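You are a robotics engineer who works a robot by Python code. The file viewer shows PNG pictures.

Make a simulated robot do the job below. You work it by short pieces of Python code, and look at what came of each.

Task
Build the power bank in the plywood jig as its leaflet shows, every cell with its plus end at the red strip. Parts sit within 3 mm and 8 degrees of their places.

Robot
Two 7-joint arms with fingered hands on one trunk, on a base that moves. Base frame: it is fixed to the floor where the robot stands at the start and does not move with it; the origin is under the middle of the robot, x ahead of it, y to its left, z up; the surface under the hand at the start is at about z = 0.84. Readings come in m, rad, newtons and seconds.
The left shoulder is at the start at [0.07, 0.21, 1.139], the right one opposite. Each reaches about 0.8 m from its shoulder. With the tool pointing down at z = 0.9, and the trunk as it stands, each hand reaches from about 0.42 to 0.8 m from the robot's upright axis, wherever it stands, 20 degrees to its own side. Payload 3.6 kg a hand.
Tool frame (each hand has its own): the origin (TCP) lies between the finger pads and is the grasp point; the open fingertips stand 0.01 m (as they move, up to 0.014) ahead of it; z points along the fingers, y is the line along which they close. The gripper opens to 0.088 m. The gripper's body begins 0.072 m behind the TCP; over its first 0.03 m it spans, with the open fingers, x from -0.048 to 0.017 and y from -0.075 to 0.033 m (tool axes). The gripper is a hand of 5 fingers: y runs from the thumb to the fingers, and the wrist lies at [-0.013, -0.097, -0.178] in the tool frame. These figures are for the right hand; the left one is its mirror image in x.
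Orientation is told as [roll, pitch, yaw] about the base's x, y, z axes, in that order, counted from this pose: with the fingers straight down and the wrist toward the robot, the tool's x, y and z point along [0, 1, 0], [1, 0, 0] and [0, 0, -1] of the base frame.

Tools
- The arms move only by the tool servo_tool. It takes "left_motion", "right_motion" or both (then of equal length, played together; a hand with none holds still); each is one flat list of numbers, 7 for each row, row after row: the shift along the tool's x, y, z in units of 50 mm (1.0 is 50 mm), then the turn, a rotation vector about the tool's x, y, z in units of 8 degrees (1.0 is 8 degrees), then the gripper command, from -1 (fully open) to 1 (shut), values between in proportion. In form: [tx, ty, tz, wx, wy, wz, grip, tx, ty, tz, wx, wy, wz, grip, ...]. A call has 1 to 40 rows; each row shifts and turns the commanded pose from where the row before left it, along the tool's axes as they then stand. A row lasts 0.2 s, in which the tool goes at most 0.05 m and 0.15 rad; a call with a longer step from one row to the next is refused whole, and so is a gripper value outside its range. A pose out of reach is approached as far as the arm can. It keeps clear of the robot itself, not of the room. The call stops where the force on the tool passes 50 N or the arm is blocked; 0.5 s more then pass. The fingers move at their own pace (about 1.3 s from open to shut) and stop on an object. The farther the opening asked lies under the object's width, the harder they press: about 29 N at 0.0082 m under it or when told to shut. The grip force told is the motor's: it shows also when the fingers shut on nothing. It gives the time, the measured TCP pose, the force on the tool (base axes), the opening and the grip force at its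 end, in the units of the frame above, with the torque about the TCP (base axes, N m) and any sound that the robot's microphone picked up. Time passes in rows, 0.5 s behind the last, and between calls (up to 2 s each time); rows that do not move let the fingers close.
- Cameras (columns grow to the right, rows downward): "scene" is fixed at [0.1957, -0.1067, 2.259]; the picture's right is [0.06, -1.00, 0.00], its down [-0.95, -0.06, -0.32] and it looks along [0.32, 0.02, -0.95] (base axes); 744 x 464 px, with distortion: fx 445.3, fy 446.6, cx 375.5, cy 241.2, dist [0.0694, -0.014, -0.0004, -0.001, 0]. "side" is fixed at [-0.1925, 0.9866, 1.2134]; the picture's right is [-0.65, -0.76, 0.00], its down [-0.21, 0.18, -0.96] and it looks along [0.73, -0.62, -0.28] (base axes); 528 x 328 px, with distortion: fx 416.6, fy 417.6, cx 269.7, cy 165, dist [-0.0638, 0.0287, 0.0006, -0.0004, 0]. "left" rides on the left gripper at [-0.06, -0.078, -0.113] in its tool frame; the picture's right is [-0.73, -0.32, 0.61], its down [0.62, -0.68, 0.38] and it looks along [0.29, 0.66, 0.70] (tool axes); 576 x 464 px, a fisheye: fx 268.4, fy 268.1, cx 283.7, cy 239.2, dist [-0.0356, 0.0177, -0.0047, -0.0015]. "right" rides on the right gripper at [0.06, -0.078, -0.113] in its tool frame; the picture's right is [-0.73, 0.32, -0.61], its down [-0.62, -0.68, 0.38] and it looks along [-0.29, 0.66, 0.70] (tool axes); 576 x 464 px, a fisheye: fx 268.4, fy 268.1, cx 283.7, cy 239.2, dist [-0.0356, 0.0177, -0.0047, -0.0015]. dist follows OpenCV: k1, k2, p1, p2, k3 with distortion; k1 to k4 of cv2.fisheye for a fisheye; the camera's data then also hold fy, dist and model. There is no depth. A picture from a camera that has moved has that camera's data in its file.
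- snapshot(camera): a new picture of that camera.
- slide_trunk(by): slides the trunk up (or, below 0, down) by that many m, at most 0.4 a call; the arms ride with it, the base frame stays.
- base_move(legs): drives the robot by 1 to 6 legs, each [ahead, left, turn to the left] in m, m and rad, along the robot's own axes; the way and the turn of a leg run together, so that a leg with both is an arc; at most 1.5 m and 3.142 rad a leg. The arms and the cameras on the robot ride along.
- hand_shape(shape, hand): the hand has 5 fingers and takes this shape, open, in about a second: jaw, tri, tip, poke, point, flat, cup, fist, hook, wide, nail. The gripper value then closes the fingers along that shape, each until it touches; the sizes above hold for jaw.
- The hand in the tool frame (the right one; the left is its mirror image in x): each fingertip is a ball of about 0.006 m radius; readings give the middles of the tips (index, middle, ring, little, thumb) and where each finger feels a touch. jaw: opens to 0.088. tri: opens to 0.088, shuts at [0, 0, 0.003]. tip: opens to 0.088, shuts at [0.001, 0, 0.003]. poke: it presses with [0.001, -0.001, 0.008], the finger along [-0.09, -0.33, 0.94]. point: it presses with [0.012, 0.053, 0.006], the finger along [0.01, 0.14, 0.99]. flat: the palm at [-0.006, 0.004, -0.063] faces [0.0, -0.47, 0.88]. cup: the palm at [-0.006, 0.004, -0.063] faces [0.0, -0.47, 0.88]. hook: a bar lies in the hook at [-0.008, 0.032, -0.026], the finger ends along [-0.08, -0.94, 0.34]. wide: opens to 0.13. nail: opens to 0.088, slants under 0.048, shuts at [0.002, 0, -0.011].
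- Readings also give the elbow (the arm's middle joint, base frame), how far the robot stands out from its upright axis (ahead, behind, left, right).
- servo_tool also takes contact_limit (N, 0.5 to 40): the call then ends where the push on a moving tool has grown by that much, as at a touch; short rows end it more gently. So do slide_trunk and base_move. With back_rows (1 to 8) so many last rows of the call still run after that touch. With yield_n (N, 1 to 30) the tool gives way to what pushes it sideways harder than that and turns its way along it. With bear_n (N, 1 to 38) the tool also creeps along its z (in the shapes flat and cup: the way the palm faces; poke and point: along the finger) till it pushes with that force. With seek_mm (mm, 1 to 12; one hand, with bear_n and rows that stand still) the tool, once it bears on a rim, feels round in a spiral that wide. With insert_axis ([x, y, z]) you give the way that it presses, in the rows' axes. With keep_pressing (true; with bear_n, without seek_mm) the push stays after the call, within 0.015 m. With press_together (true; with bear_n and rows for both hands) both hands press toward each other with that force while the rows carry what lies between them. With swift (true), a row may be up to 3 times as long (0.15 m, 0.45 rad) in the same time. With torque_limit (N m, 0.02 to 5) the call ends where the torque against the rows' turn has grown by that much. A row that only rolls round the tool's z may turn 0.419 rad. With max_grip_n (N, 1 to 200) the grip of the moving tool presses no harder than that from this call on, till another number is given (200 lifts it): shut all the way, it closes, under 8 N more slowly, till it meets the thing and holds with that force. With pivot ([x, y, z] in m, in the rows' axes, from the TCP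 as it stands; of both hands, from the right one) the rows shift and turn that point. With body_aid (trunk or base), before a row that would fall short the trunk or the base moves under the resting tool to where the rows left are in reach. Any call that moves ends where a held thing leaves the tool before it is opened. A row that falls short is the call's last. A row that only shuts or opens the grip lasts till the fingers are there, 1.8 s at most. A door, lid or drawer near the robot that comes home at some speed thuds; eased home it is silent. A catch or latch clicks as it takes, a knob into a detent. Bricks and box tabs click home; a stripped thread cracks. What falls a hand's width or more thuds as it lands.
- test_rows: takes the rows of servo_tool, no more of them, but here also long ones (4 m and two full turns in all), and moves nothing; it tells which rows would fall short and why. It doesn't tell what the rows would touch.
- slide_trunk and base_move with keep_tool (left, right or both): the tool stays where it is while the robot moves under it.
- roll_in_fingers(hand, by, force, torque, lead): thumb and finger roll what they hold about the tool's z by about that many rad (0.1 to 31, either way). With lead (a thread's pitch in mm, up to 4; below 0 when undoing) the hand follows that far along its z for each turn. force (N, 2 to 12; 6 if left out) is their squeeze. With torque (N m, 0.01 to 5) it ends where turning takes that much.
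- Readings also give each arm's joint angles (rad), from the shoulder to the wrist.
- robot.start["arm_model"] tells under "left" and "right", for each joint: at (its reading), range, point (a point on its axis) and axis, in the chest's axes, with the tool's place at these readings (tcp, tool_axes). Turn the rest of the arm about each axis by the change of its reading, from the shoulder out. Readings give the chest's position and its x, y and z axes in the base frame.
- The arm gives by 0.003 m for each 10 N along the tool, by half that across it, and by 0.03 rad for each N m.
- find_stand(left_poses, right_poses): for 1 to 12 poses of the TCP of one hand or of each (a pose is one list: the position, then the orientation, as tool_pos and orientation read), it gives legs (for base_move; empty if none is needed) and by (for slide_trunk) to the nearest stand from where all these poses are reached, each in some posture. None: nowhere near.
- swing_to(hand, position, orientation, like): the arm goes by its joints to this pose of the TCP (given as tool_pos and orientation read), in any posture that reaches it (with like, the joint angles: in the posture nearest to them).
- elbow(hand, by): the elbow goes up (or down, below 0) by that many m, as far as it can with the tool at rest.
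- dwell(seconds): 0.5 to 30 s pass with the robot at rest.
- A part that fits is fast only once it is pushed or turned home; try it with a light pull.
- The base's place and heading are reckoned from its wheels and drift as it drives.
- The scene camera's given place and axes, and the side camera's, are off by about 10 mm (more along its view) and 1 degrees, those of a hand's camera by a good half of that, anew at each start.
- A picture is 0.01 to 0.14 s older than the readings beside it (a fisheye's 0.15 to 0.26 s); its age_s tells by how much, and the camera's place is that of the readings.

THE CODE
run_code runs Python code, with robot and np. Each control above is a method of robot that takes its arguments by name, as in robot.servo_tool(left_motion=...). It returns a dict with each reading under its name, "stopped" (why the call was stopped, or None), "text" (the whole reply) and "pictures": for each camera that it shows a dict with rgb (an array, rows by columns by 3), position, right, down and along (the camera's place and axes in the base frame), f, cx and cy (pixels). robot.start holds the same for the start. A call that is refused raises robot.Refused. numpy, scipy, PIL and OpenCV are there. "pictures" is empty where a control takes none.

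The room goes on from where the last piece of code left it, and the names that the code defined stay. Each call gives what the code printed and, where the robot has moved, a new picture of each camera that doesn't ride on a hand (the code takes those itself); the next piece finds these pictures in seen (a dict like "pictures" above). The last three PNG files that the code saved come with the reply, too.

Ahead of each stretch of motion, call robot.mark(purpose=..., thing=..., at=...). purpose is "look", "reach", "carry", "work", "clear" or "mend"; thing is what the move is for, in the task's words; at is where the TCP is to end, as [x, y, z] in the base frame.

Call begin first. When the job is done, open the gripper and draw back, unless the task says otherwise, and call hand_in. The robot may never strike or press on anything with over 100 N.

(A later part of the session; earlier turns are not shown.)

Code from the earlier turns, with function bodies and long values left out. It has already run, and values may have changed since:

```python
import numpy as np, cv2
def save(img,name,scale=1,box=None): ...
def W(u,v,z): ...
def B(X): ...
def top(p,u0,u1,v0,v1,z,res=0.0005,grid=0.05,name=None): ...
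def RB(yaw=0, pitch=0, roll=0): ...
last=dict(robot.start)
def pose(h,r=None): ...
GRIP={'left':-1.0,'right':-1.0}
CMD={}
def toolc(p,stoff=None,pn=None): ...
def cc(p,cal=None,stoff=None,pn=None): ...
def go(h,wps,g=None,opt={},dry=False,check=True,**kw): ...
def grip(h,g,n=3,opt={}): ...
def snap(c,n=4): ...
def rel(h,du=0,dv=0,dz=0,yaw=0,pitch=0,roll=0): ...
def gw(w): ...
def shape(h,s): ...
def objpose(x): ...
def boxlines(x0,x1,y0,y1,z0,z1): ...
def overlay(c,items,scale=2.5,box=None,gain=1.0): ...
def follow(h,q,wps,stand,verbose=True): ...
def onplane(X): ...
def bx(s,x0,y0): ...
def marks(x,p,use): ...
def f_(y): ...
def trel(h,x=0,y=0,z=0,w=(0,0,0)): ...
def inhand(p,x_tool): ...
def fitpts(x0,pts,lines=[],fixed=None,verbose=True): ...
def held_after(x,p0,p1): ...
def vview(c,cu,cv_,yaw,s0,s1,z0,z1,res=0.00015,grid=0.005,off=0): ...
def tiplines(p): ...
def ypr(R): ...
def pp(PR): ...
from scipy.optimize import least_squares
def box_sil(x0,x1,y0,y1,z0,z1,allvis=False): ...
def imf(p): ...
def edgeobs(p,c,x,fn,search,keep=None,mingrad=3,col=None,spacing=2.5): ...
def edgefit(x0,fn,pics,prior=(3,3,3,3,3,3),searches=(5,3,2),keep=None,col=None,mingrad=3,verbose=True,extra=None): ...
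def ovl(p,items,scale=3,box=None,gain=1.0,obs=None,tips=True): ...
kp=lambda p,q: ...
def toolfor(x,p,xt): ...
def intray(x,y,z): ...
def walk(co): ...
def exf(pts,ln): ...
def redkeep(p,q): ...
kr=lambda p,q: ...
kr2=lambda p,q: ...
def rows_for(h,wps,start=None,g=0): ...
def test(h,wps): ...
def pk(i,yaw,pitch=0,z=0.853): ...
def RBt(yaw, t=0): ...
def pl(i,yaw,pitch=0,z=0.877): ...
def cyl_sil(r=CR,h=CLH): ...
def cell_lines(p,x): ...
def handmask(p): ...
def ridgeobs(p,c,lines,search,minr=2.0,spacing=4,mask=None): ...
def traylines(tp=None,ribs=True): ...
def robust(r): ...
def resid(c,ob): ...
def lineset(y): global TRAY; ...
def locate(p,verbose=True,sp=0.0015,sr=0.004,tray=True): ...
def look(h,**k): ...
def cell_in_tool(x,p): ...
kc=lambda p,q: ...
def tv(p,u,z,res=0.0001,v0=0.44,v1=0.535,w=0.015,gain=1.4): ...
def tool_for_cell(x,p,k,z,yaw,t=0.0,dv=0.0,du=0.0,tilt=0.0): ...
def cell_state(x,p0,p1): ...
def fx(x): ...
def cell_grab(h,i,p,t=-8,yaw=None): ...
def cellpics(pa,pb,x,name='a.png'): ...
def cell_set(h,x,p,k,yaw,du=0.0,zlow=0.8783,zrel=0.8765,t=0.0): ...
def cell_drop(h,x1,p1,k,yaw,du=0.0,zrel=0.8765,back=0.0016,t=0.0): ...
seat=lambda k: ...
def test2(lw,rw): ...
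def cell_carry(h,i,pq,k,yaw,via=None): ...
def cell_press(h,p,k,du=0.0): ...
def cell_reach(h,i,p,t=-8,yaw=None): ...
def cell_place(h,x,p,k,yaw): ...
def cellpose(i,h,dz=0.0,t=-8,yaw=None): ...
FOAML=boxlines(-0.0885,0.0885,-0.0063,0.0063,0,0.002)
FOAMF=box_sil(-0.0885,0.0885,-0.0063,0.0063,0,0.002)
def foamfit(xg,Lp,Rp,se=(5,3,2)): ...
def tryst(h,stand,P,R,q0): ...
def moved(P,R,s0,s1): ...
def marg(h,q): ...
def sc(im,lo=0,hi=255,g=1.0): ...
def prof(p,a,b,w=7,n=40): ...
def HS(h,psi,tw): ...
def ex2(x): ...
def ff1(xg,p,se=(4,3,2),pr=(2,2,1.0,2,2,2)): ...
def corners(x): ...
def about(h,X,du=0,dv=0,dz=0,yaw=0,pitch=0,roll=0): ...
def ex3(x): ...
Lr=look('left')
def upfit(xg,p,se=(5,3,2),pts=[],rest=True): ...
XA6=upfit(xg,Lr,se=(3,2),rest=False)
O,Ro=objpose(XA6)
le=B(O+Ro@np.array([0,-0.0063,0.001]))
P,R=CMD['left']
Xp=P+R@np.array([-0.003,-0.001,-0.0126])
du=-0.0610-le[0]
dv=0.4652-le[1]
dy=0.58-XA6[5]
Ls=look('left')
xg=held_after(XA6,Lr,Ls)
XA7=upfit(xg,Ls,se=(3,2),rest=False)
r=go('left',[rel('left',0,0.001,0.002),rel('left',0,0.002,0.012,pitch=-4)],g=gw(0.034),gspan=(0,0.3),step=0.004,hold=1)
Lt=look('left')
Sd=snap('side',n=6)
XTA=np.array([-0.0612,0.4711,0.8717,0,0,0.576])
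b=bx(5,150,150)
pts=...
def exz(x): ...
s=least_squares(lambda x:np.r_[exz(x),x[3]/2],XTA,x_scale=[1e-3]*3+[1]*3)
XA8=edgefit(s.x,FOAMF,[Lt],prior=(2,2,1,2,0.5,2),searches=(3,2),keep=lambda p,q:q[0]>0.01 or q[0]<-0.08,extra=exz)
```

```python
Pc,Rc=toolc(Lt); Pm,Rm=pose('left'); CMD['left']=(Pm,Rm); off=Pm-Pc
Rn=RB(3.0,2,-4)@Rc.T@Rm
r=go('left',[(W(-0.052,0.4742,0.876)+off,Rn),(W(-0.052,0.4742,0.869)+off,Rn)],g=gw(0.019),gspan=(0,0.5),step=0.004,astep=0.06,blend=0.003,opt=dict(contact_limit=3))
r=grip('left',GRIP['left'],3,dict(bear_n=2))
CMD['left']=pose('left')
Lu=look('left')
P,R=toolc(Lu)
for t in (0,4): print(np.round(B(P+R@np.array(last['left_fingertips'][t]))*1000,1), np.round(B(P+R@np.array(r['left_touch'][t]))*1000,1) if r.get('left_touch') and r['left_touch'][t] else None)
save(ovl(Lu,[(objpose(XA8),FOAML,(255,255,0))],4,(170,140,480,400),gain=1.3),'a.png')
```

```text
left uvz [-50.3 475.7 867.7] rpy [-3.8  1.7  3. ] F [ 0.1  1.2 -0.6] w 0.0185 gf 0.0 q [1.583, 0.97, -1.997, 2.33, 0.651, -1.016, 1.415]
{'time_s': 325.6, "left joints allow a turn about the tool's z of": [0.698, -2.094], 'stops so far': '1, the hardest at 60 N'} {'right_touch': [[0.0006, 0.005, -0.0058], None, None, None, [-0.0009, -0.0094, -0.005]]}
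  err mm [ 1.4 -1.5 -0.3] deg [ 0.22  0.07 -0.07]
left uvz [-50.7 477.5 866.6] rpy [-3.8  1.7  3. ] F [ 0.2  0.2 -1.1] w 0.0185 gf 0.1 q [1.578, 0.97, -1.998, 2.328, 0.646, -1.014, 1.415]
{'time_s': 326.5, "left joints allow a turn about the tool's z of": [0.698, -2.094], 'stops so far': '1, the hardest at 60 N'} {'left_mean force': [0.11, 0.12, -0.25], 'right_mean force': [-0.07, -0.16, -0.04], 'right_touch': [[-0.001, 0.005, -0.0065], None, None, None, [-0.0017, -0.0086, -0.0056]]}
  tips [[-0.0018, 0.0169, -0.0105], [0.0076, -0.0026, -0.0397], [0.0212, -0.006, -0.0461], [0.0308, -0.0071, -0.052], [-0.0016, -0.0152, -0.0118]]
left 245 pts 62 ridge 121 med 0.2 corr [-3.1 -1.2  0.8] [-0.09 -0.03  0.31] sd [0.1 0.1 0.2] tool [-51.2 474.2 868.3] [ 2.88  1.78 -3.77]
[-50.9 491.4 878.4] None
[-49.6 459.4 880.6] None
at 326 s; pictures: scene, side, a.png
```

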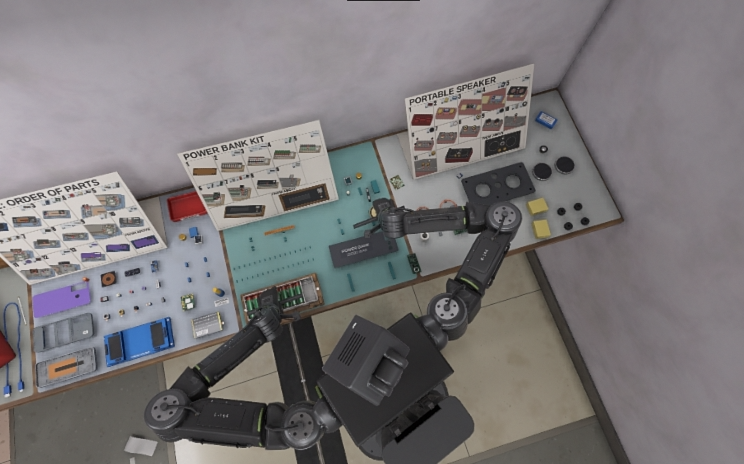

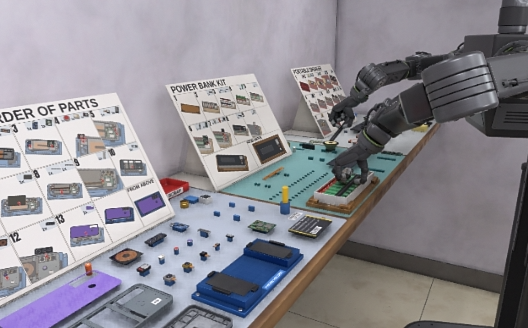

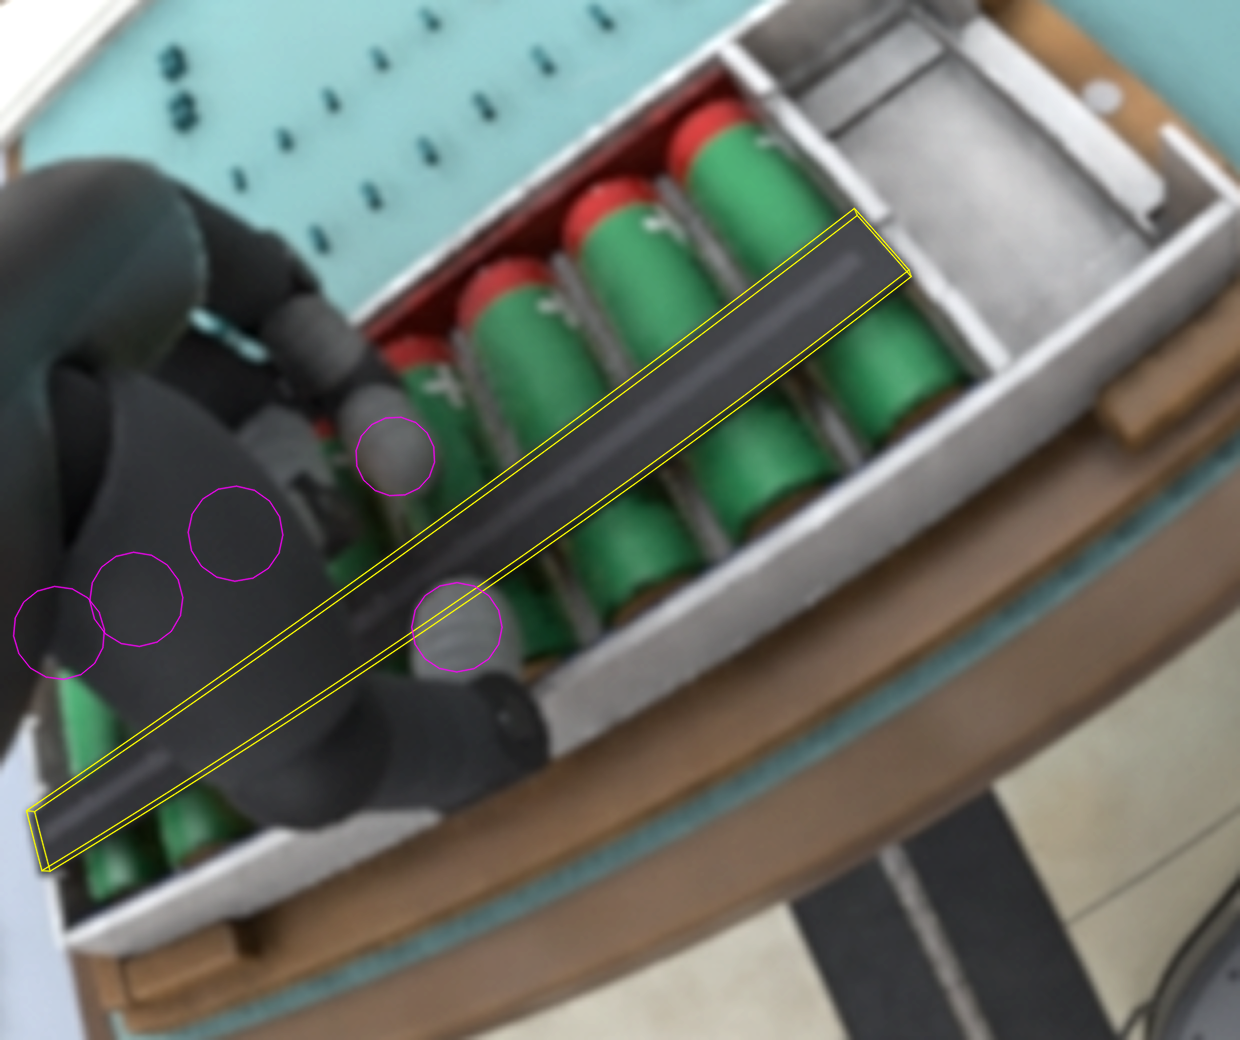

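```python
r=grip('left',GRIP['left'],3,dict(bear_n=3))
F=B(np.array(r['left_ft_force']))
if F[2]>1.5:
    r=grip('left',1,3,dict(bear_n=3,max_grip_n=5))
CMD['left']=pose('left')
Lv=look('left')
P,R=toolc(Lv)
for t in (0,4): print(np.round(B(P+R@np.array(last['left_fingertips'][t]))*1000,1), np.round(B(P+R@np.array(r['left_touch'][t]))*1000,1) if r.get('left_touch') and r['left_touch'][t] else None)
def flatfit(xg,p,se=(4,3,2),pr=(2,2,0.6,2,0.5,2),lo=-0.068,hi=0.025):
    x=edgefit(xg,FOAMF,[p],prior=pr,searches=se,keep=lambda p,q:q[0]>hi or q[0]<lo)
    O,R=objpose(x); print([np.round(B(O+R@np.array([s*0.0885,0,0]))*1000,1) for s in(-1,1)]); return x
xg=XA8.copy(); xg[3]=0; xg[2]=0.8727; xg[4]=0.7
XA9=flatfit(xg,Lv)
save(ovl(Lv,[(objpose(XA9),FOAML,(255,255,0))],4,(160,140,480,400),gain=1.3),'a.png')
```

```text
left uvz [-48.9 476.4 865.3] rpy [-3.8  1.5  3. ] F [0.6 0.6 2. ] w 0.0186 gf 0.2 q [1.573, 0.969, -1.998, 2.327, 0.639, -1.012, 1.419]
{'time_s': 327.2, "left joints allow a turn about the tool's z of": [0.698, -2.094], 'stops so far': '1, the hardest at 60 N'} {'left_mean force': [0.0, 0.15, 1.28], 'left_touch': [[-0.0019, 0.015, -0.0063], None, None, None, None], 'right_mean force': [0.0, -0.09, 0.08], 'right_touch': [[-0.0008, 0.0045, -0.0059], None, None, None, [-0.0005, -0.0087, -0.0046]]}
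  tips [[-0.0018, 0.0169, -0.0105], [0.0076, -0.0026, -0.0397], [0.0212, -0.006, -0.0461], [0.0308, -0.0071, -0.052], [-0.0016, -0.0152, -0.0118]]
left uvz [-49.4 477.  865.7] rpy [-3.8  1.7  3. ] F [-0.1 -0.1  1. ] w 0.0112 gf 4.5 q [1.573, 0.969, -1.998, 2.325, 0.639, -1.012, 1.419]
{'time_s': 328.5, "left joints allow a turn about the tool's z of": [0.698, -2.094], 'stops so far': '1, the hardest at 60 N'} {'left_mean force': [0.64, 0.48, 1.88], 'left_touch': [[-0.0012, 0.0059, -0.0075], None, None, None, [-0.0007, -0.0088, -0.0083]], 'right_mean force': [-0.32, 0.04, 0.05], 'right_touch': [[-0.0006, 0.005, -0.0051], None, None, None, [-0.0004, -0.0098, -0.0054]]}
  tips [[-0.0032, 0.0098, -0.0103], [0.0063, -0.0026, -0.044], [0.0213, -0.0059, -0.0497], [0.0295, -0.0074, -0.0551], [-0.0023, -0.0126, -0.0124]]
left 246 pts 60 ridge 119 med 0.2 corr [-1.4 -2.2 -0.3] [-0.06  0.01  0.17] sd [0.2 0.1 0.3] tool [-51.3 473.7 865.3] [ 2.89  1.79 -3.79]
[-49.3 484.  875.5] [-50.9 479.9 872.7]
[-49.2 461.6 878.3] [-50.7 465.2 873.9]
fit [-62.72 471.95 873.29  -1.28   1.22   4.74] sd [0.36 0.31 0.42 1.02 0.37 0.27] n [105] med 0.17
[array([-150.9,  464.6,  875.2]), array([ 25.5, 479.3, 871.4])]
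at 329 s; pictures: scene, side, a.png
```

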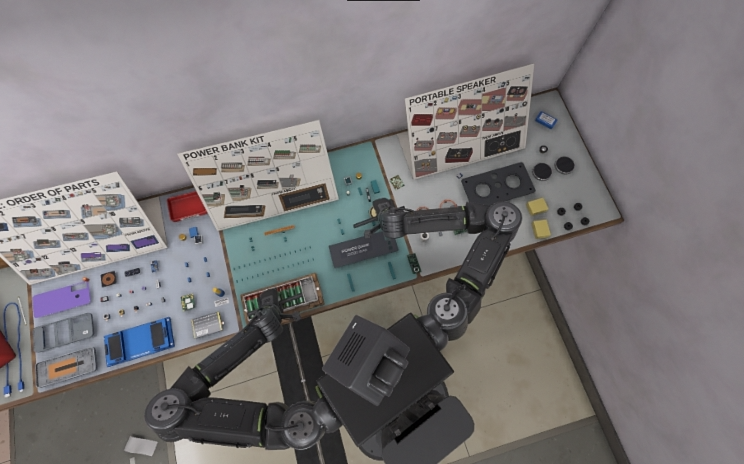

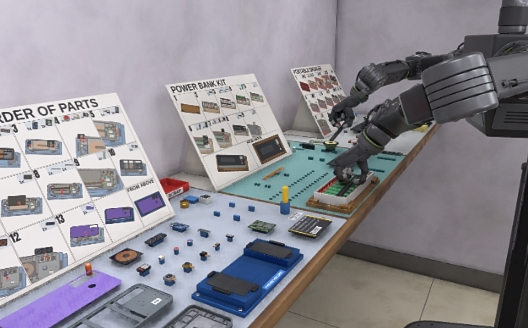

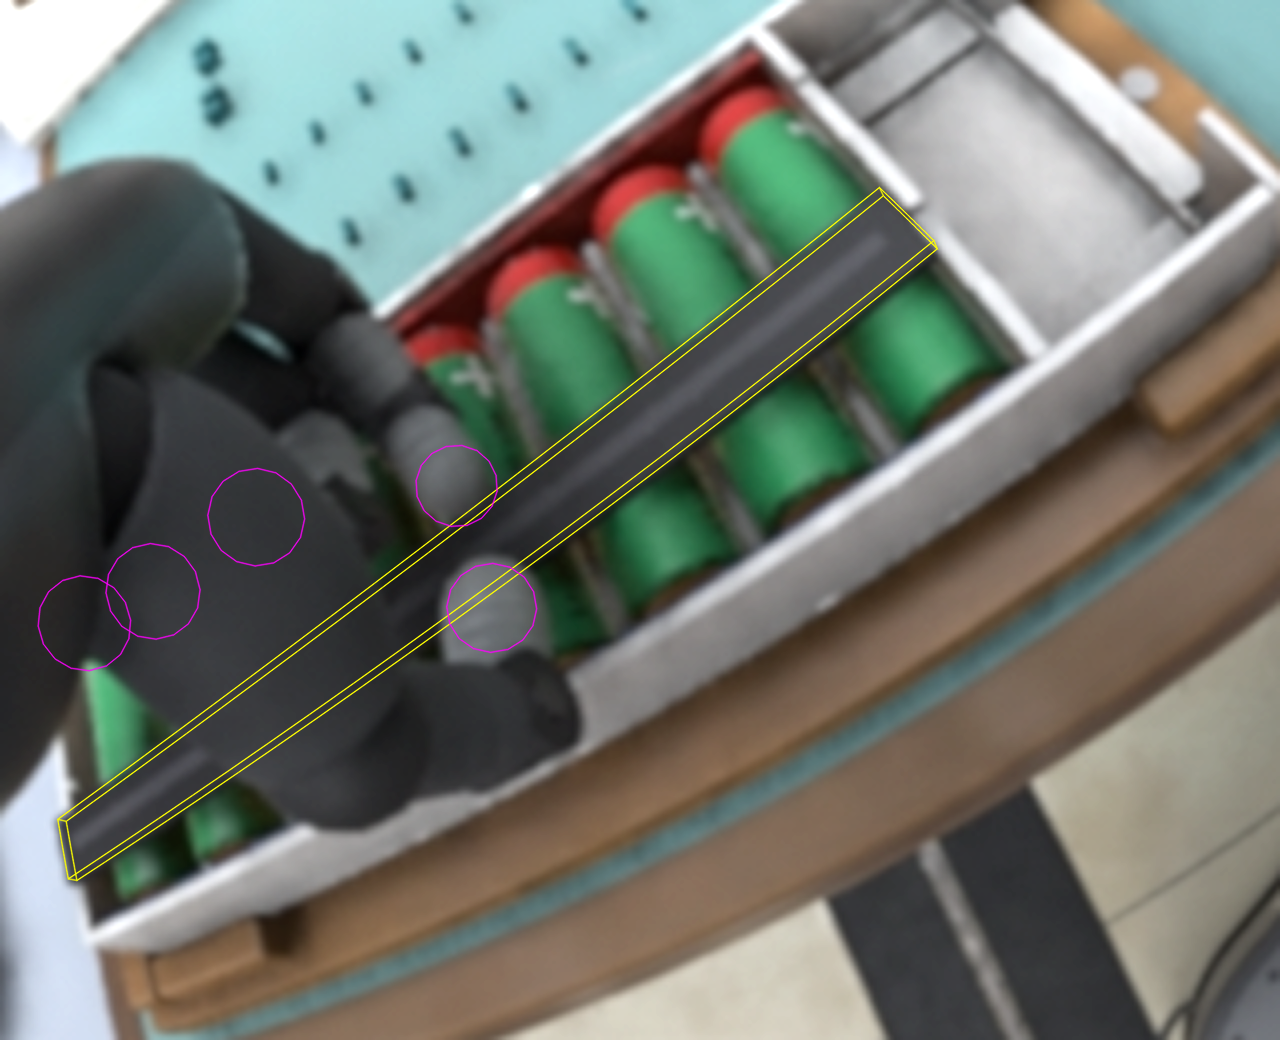

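```python
Pc,Rc=toolc(Lv); Pm,Rm=pose('left'); CMD['left']=(Pm,Rm); off=Pm-Pc
Xc=objpose(XA9)[0]+off
r=go('left',[about('left',Xc,0.0,-0.0008,0.001,yaw=-4.15)],step=0.002,astep=0.025,hold=1)
Lw=look('left')
xg=held_after(XA9,Lv,Lw); xg[2]=0.8727; xg[4]=0.7
XA10=flatfit(xg,Lw,se=(6,4,2))
save(ovl(Lw,[(objpose(XA10),FOAML,(255,255,0))],4,(160,140,480,400),gain=1.3),'a.png')
top(cc(Lw),-0.17,0.05,0.44,0.535,0.8737,0.00018,0.01,'b.png')
```

```text
left uvz [-50.1 475.2 865.7] rpy [-3.8  1.9 -1.3] F [-1.2  1.7  1.6] w 0.0098 gf 4.9 q [1.587, 0.986, -2.009, 2.32, 0.667, -0.953, 1.333]
{'time_s': 329.8, "left joints allow a turn about the tool's z of": [0.524, -2.094], 'stops so far': '1, the hardest at 60 N'} {'left_touch': [[-0.0029, 0.0063, -0.0068], None, None, None, [-0.0014, -0.0089, -0.0063]], 'right_touch': [[-0.0008, 0.0042, -0.0046], None, None, None, [-0.002, -0.0088, -0.0048]]}
  err mm [-0.7 -0.2 -1. ] deg [-0.23  0.   -0.09]
left 247 pts 68 ridge 121 med 0.2 corr [-0.9  0.2 -0.4] [ 0.01 -0.04  0.57] sd [0.2 0.1 0.2] tool [-50.9 473.2 865.8] [-0.86  1.81 -3.81]
fit [-62.97 472.88 873.28  -1.74   0.77   2.71] sd [0.32 0.34 0.44 1.21 0.4  0.3 ] n [105] med 0.63
[array([-151.4,  468.7,  874.5]), array([ 25.4, 477.1, 872.1])]
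at 330 s; pictures: scene, side, a.png, b.png
```

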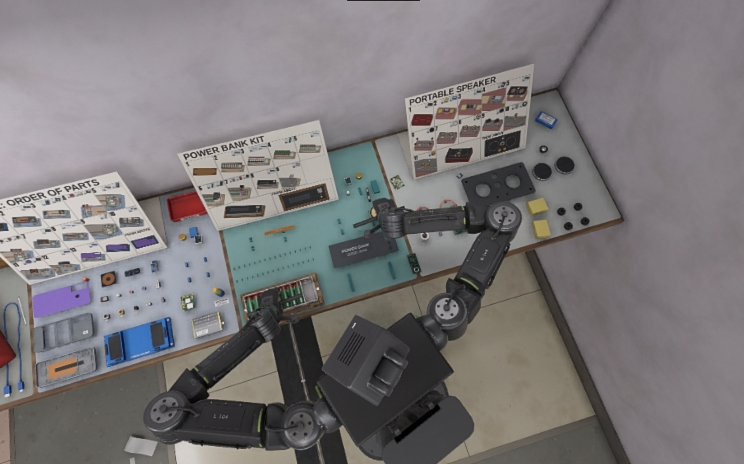

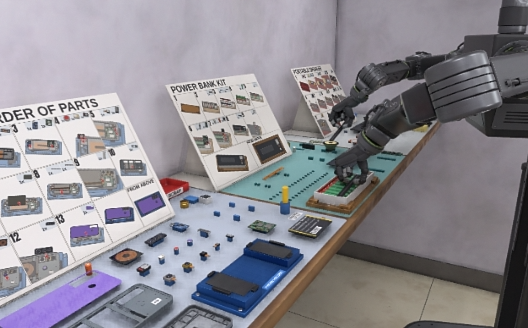

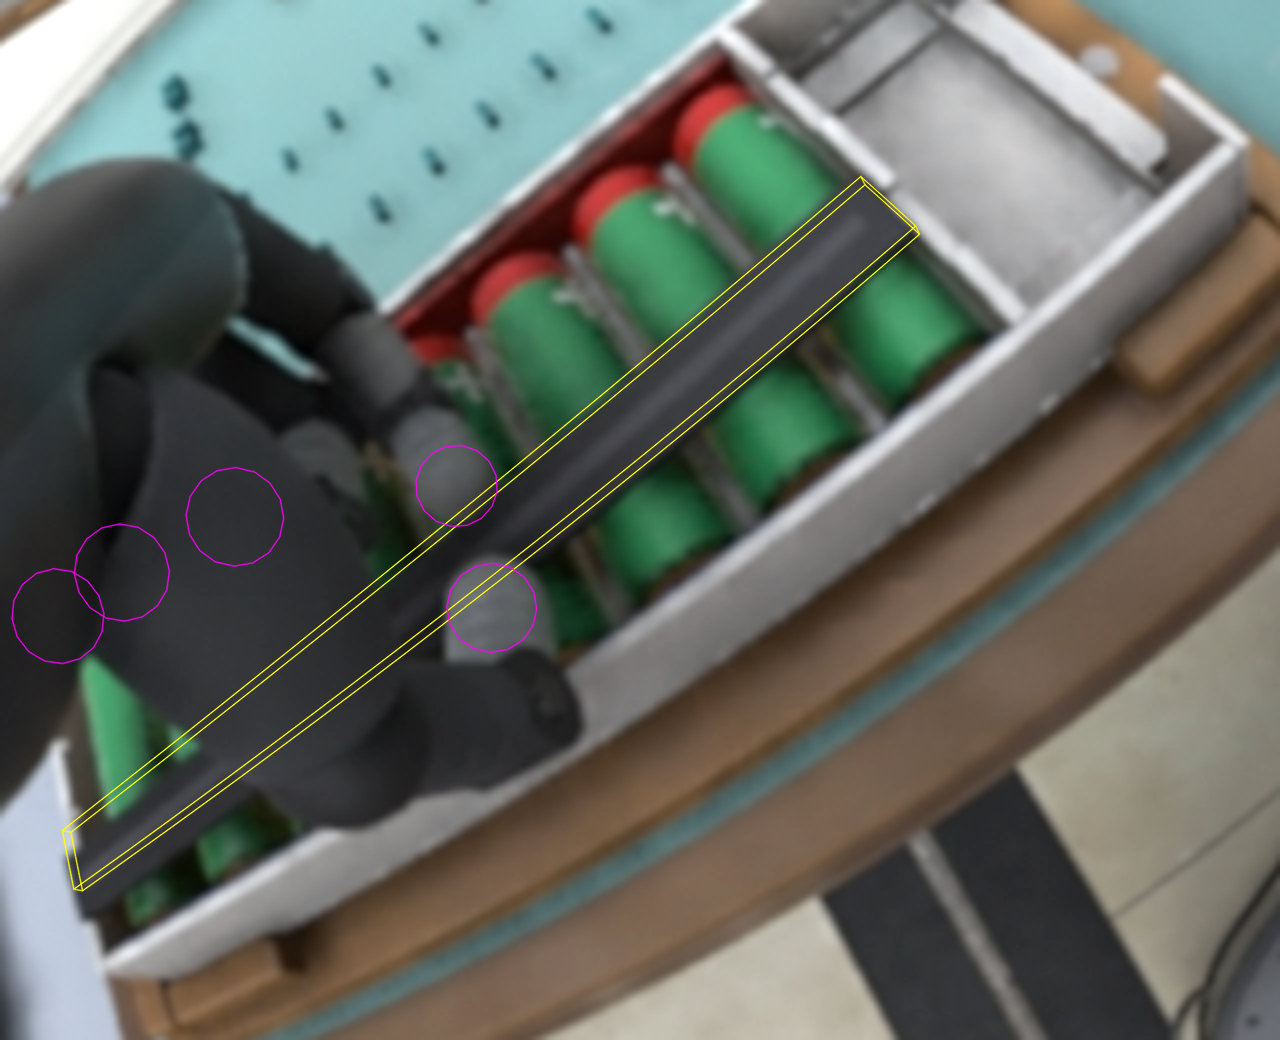

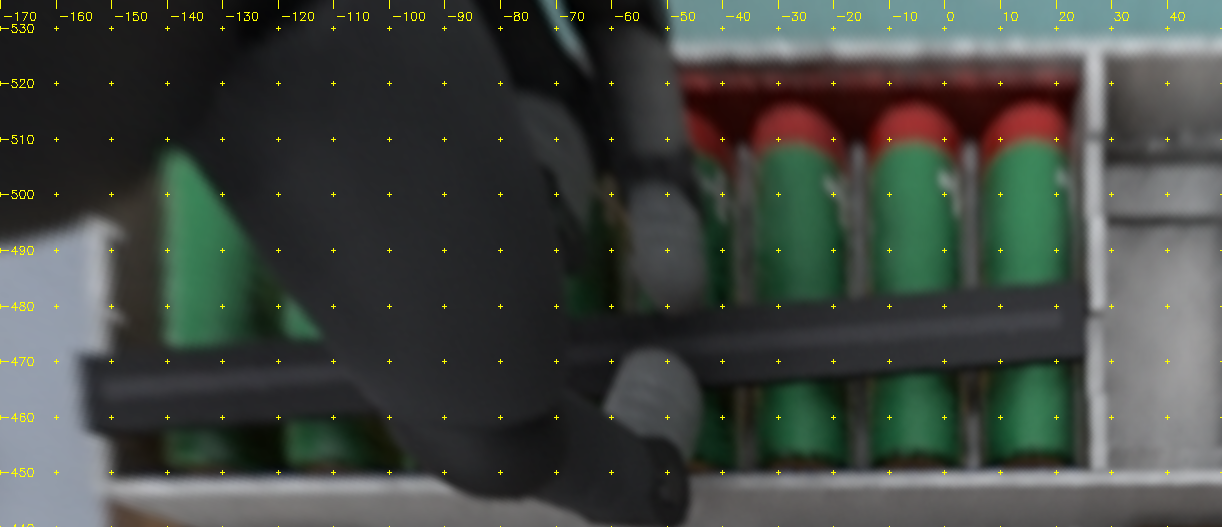

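```python
Pc,Rc=toolc(Lw); Pm,Rm=pose('left'); CMD['left']=(Pm,Rm); off=Pm-Pc
r=go('left',[rel('left',-0.0005,-0.0003,0.005,yaw=1.0,roll=-3)],step=0.003,hold=2)
print(r['left_fingertips'])
Lx=look('left')
save(ovl(Lx,[(objpose(XTA),FOAML,(255,255,0))],4,(160,140,480,400),gain=1.3),'a.png')
save(sc(snap('side')['rgb'],0,230,0.8),'c.png',14,(305,160,385,210))
```

```text
left uvz [-50.  476.1 870.5] rpy [-6.5  1.7 -0.2] F [0.5 0.5 0.4] w 0.0095 gf 4.9 q [1.585, 1.014, -1.997, 2.32, 0.691, -0.916, 1.339]
{'time_s': 330.8, "left joints allow a turn about the tool's z of": [0.524, -2.269], 'stops so far': '1, the hardest at 60 N'} {'left_mean force': [0.04, -0.01, 0.03], 'left_touch': [[-0.0001, 0.0052, -0.0058], None, None, None, [0.0001, -0.0091, -0.0074]], 'right_mean force': [-0.22, -0.31, -0.18], 'right_touch': [[-0.0006, 0.0055, -0.006], None, None, None, [-0.0006, -0.009, -0.0049]]}
  err mm [ 0.6  1.2 -0.2] deg [0.1  0.25 0.12]
[[-0.0031, 0.0096, -0.0113], [0.0073, -0.0029, -0.0467], [0.0212, -0.0047, -0.0544], [0.0313, -0.0061, -0.0579], [-0.0023, -0.0126, -0.0124]]
left 248 pts 72 ridge 118 med 0.19 corr [-2.1 -0.9 -0.1] [-0.01  0.03  0.19] sd [0.1 0.1 0.2] tool [-50.9 472.6 870. ] [-0.19  1.73 -6.51]
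at 331 s; pictures: scene, side, a.png, c.png
```

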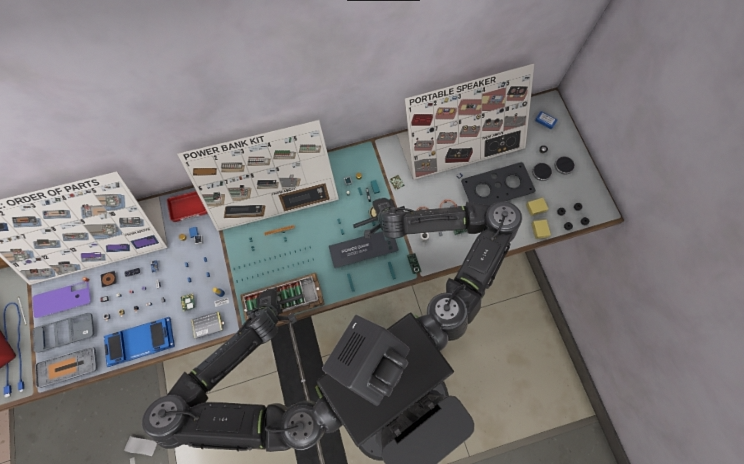

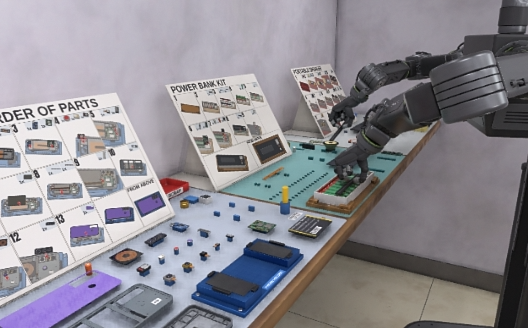

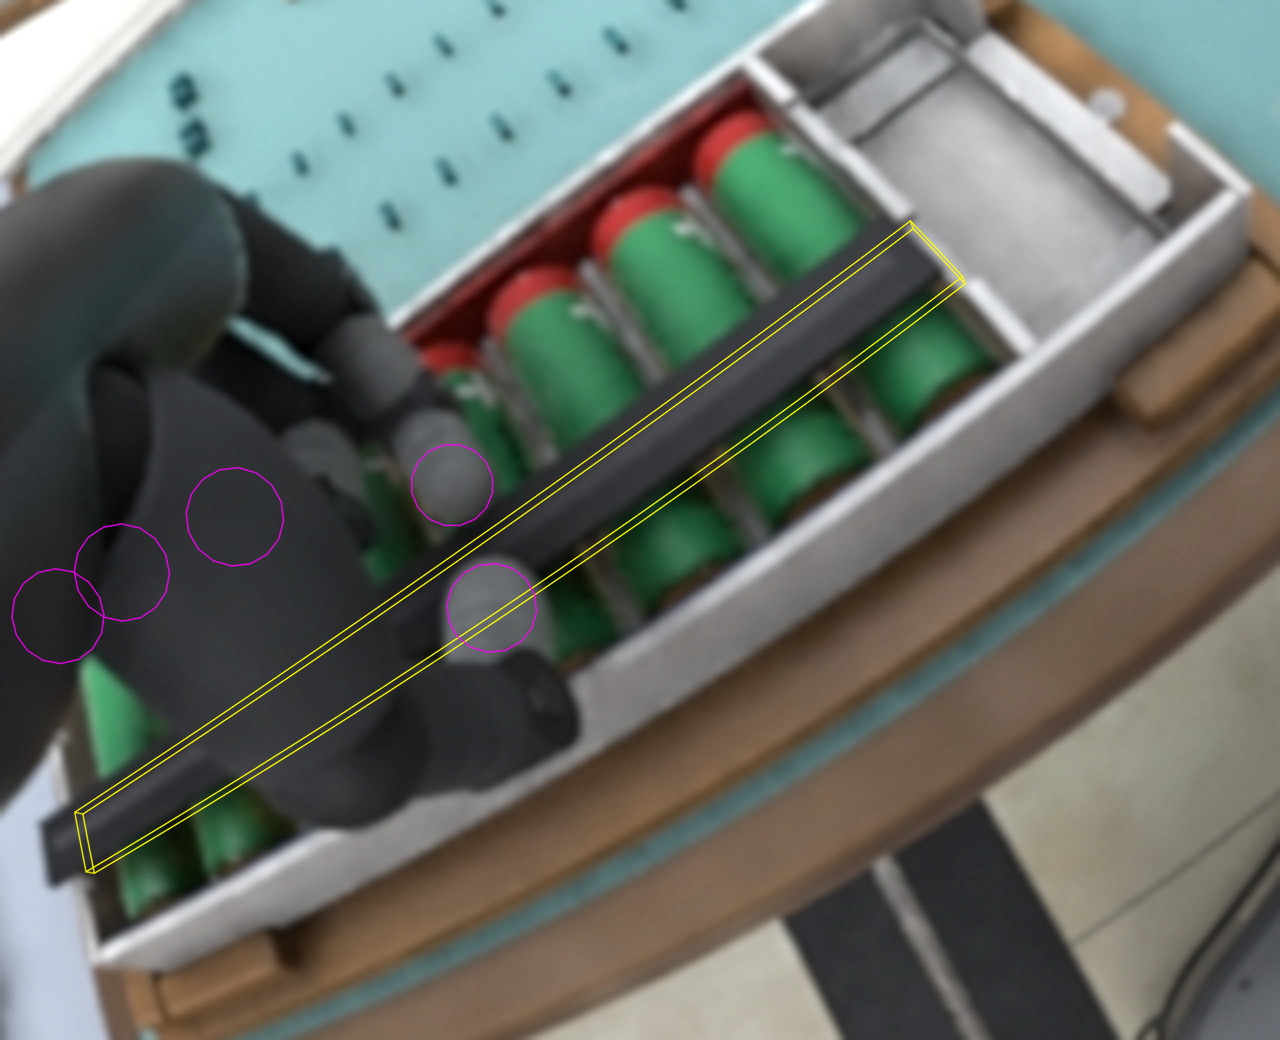

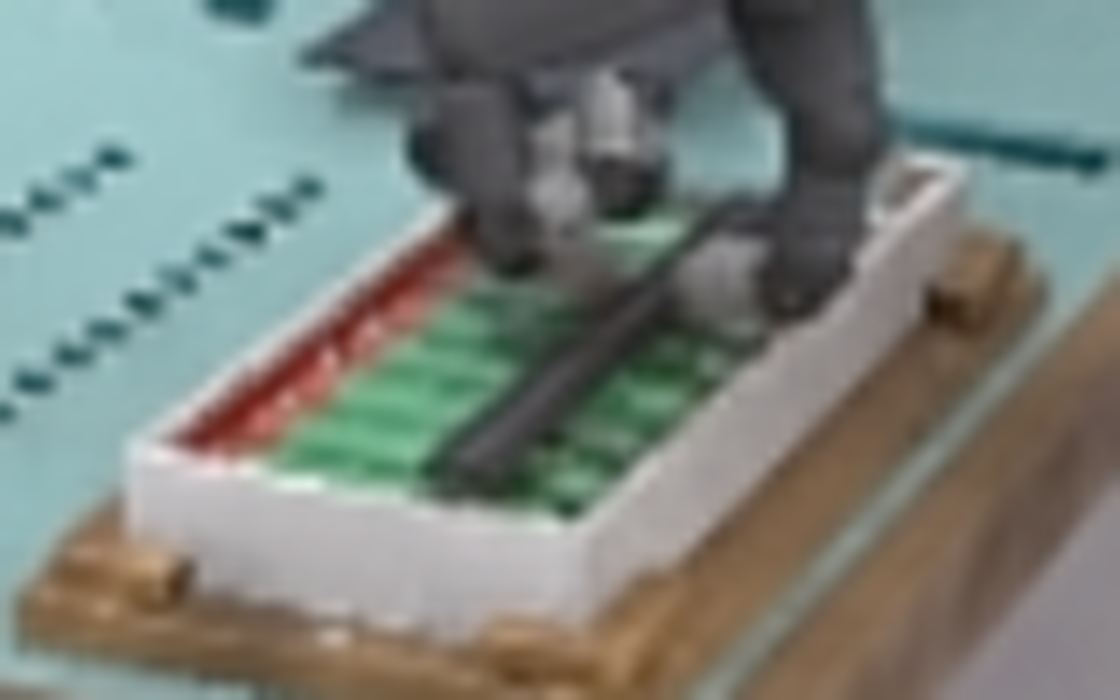

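```python
b=bx(4,160,140)
pts=[(Lx,b(940,272),np.array([0.0885,-0.0063,0.002])),(Lx,b(884,213),np.array([0.0885,0.0063,0.002])),(Lx,b(49,888),np.array([-0.0885,-0.0063,0.001])),(Lx,b(40,822),np.array([-0.0885,0.0063,0.002]))]
def exz(x):
    O,Ro=objpose(x); return list(exf(pts,[])(x))+[(B(O+Ro@np.array([0.08,0,0]))[2]-0.872)/0.0005]
xg=XA10.copy(); xg[4]=3
s=least_squares(lambda x:np.r_[exz(x),x[3]/5],xg,x_scale=[1e-3]*3+[1]*3); print(fx(s.x))
XA11=edgefit(s.x,FOAMF,[Lx],prior=(2,2,1,4,1,2),searches=(3,2),keep=lambda p,q:q[0]>0.025 or q[0]<-0.068,extra=exz); corners(XA11)
save(ovl(Lx,[(objpose(XA11),FOAML,(255,255,0))],4,(160,140,480,400),gain=1.3),'a.png')
```

```text
[-63.2 470.9 876.    0.2   2.6   2.7]
fit [-62.97 471.34 875.99  -1.33   2.76   2.98] sd [0.2  0.16 0.22 0.95 0.22 0.16] n [110] med 0.3
  end -1 [array([-150.9,  460.5,  881.4]), array([-151.5,  473.1,  881.1])]
  end 1 [array([ 25.7, 469.7, 872.9]), array([ 25. , 482.2, 872.6])]
at 331 s; pictures: a.png
```

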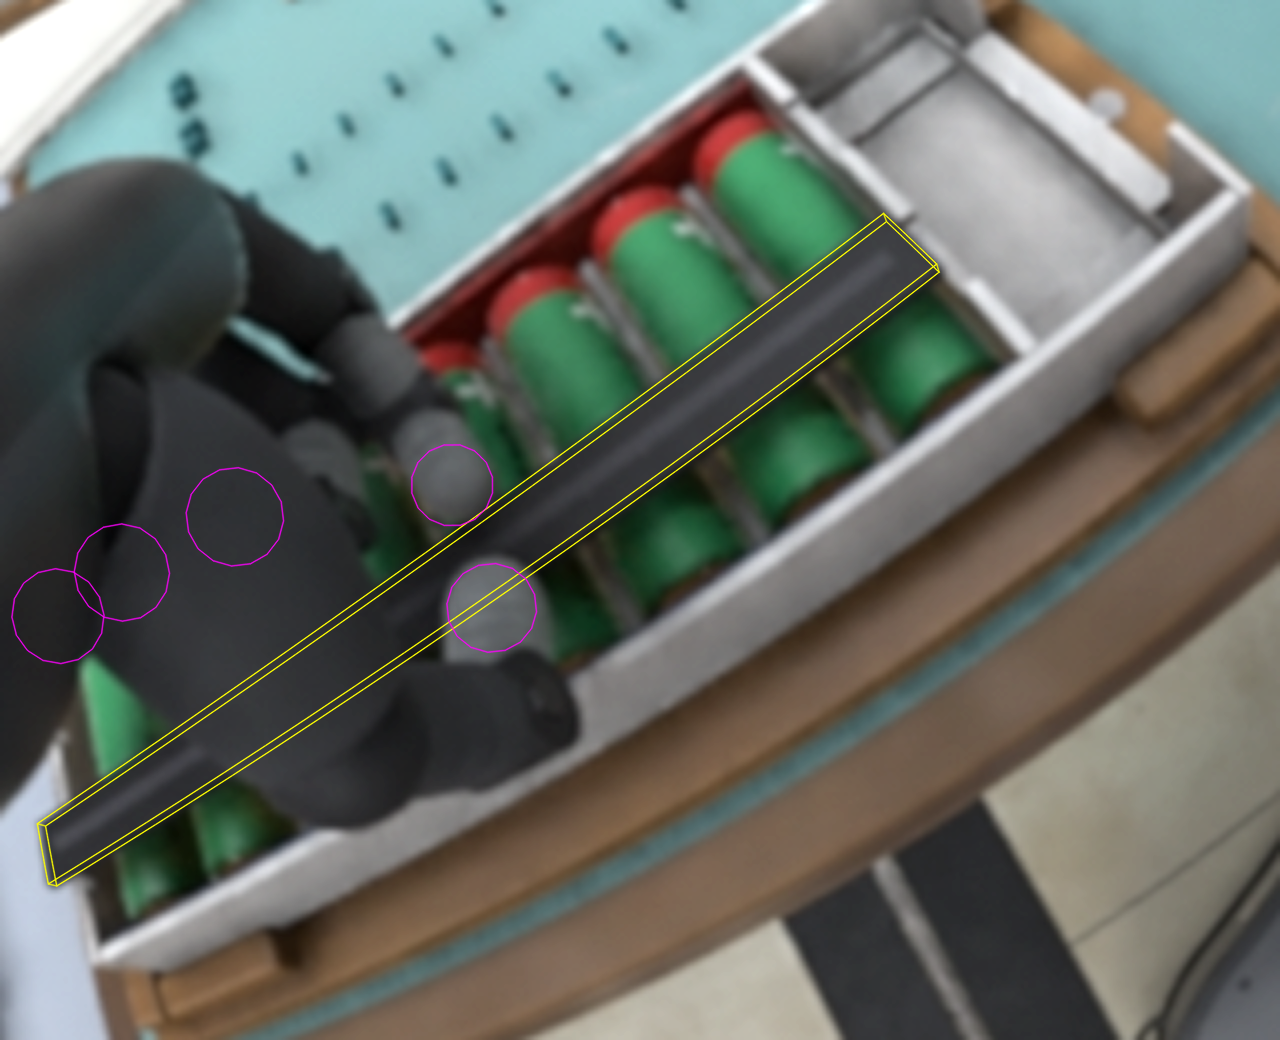

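```python
Pc,Rc=toolc(Lx); Pm,Rm=pose('left'); CMD['left']=(Pm,Rm); off=Pm-Pc
Xc=objpose(XA11)[0]+off
r=go('left',[about('left',Xc,0.0,-0.0002,0.0005,yaw=-1.4,roll=-3),about('left',Xc,0.0018,-0.0002,0.0005,yaw=-2.4,roll=-3.5)],step=0.002,astep=0.03,hold=1,blend=0.0005)
Ly=look('left')
xg=held_after(XA11,Lx,Ly); print(fx(xg))
XA12=edgefit(xg,FOAMF,[Ly],prior=(1,1,0.5,3,2,2),searches=(6,4,2),keep=lambda p,q:q[0]>0.025 or q[0]<-0.068); corners(XA12)
save(ovl(Ly,[(objpose(XA12),FOAML,(255,255,0))],4,(160,140,480,400),gain=1.3),'a.png')
save(overlay(cc(snap('side')),[(objpose(XA12),FOAML,(255,255,0))],14,(305,160,385,210),1.3),'b.png')
```

```text
left uvz [-48.5 474.4 871.4] rpy [-10.1   1.8  -2.7] F [-0.5 -1.3  0.9] w 0.0094 gf 4.9 q [1.592, 1.049, -2.002, 2.302, 0.757, -0.81, 1.26]
{'time_s': 332.1, "left joints allow a turn about the tool's z of": [0.349, -2.443], 'stops so far': '1, the hardest at 60 N'} {'left_touch': [[0.0002, 0.0053, -0.0059], None, None, None, [0.0008, -0.0085, -0.0068]], 'right_touch': [[-0.0014, 0.0054, -0.005], None, None, None, [-0.0009, -0.0092, -0.005]]}
  err mm [-0.7 -1.  -0.3] deg [-0.14 -0.1   0.04]
left 250 pts 82 ridge 115 med 0.19 corr [-0.2 -0.2 -0.3] [ 0.04 -0.15  0.5 ] sd [0.1 0.1 0.2] tool [-49.1 471.5 871.7] [ -2.53   1.81 -10.35]
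[-61.6 470.7 876.9  -1.6  -1.1   0.8]
fit [-60.81 470.66 877.31  -2.75   0.71   1.55] sd [0.45 0.28 0.39 1.14 0.56 0.39] n [108] med 0.16
  end -1 [array([-149.1,  462. ,  879.7]), array([-149.4,  474.6,  879.1])]
  end 1 [array([ 27.8, 466.8, 877.5]), array([ 27.5, 479.4, 876.9])]
at 332 s; pictures: scene, side, a.png, b.png
```

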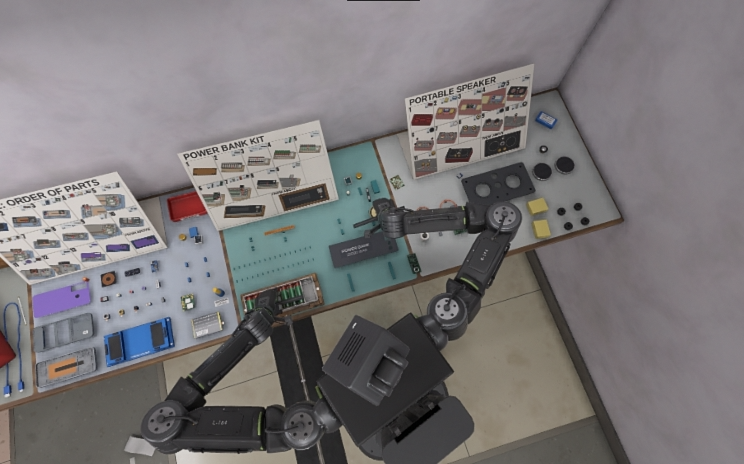

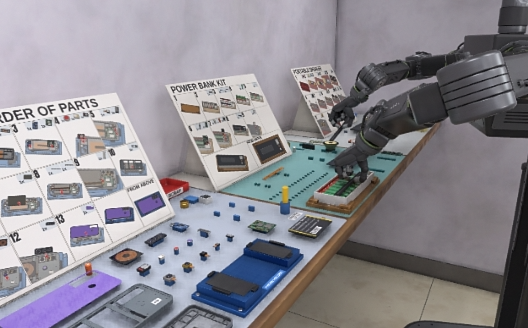

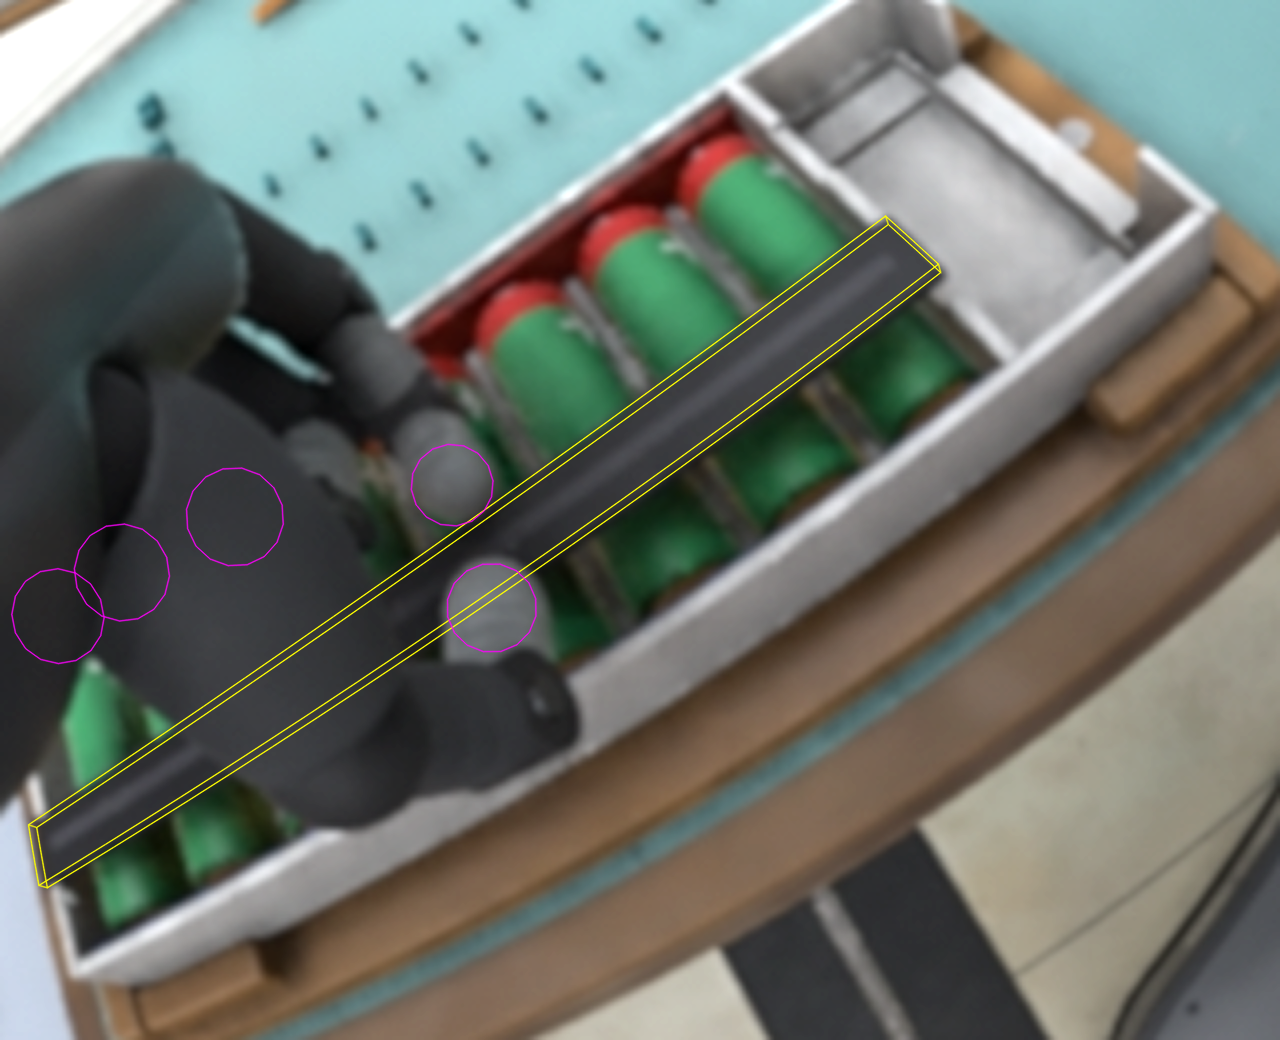

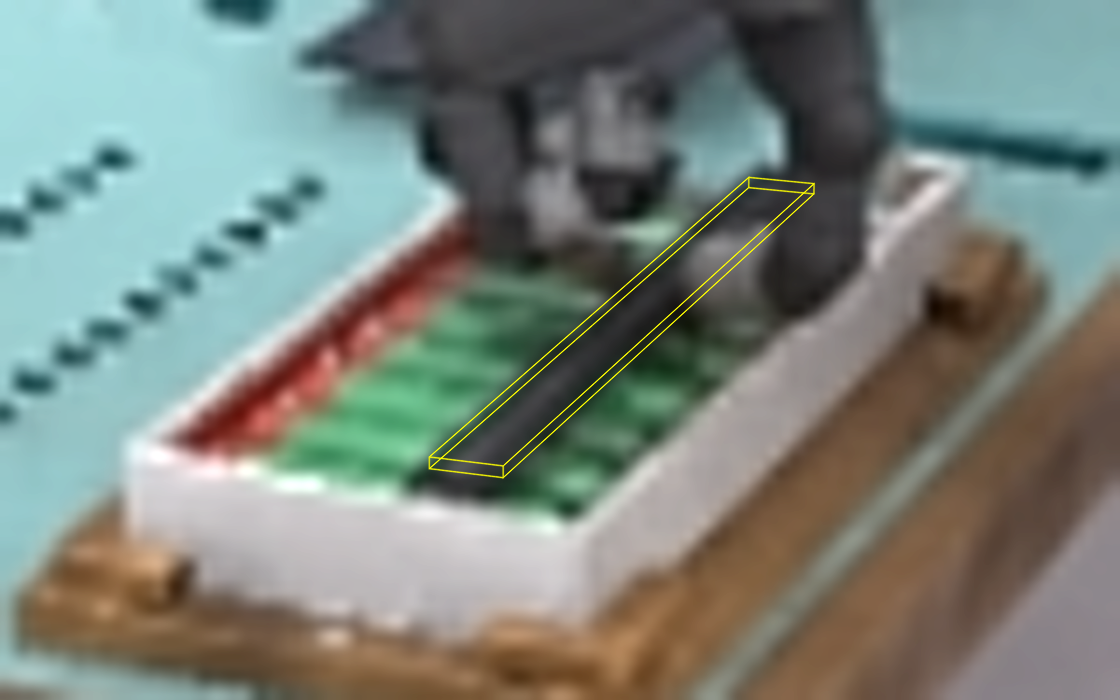

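```python
CMD['left']=pose('left')
r=go('left',[rel('left',0.0007,0.0004,-0.003,yaw=-0.2),rel('left',0.0007,0.0004,-0.010,yaw=-0.2)],step=0.002,blend=0.001,opt=dict(contact_limit=6))
Lz=look('left')
XA13=flatfit(XTA,Lz,se=(4,3,2),pr=(2,2,0.5,2,0.5,1))
save(ovl(Lz,[(objpose(XA13),FOAML,(255,255,0))],4,(160,140,480,400),gain=1.3),'a.png')
top(cc(Lz),-0.17,0.05,0.44,0.535,0.8737,0.00018,0.01,'b.png')
```

```text
STOPPED stopped in row 7 (left hand): the force on the tool changed by as much as was asked; the commanded pose now lies on the row's line, as far along as the tool got
left uvz [-48.4 474.1 867.1] rpy [-10.1   1.9  -2.8] F [0.1 0.2 1.3] w 0.0097 gf 5.1 q [1.576, 1.044, -2.0, 2.292, 0.744, -0.806, 1.264]
{'time_s': 333.9, "left joints allow a turn about the tool's z of": [0.349, -2.443], 'stops so far': '1, the hardest at 60 N', 'stopped in row 7 (left hand)': "the force on the tool changed by as much as was asked; the commanded pose now lies on the row's line, as far along as the tool got"} {'left_touch': [[0.0, 0.0046, -0.0064], None, None, None, [-0.0009, -0.0085, -0.0081]], 'right_touch': [[-0.001, 0.0045, -0.0051], None, None, None, [-0.0013, -0.0087, -0.0048]]}
  err mm [-0.6 -0.7  5.7] deg [-0.11  0.01  0.09]
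left 252 pts 78 ridge 118 med 0.19 corr [-1.5 -2.2 -0.2] [0.03 0.01 0.23] sd [0.1 0.1 0.2] tool [-48.5 472.1 867.2] [ -2.87   1.89 -10.24]
fit [-60.96 471.08 871.85  -2.98   0.31   1.15] sd [0.35 0.27 0.38 1.23 0.4  0.28] n [105] med 0.44
[array([-149.4,  469.3,  872.3]), array([ 27.5, 472.8, 871.4])]
at 334 s; pictures: scene, side, a.png, b.png
```

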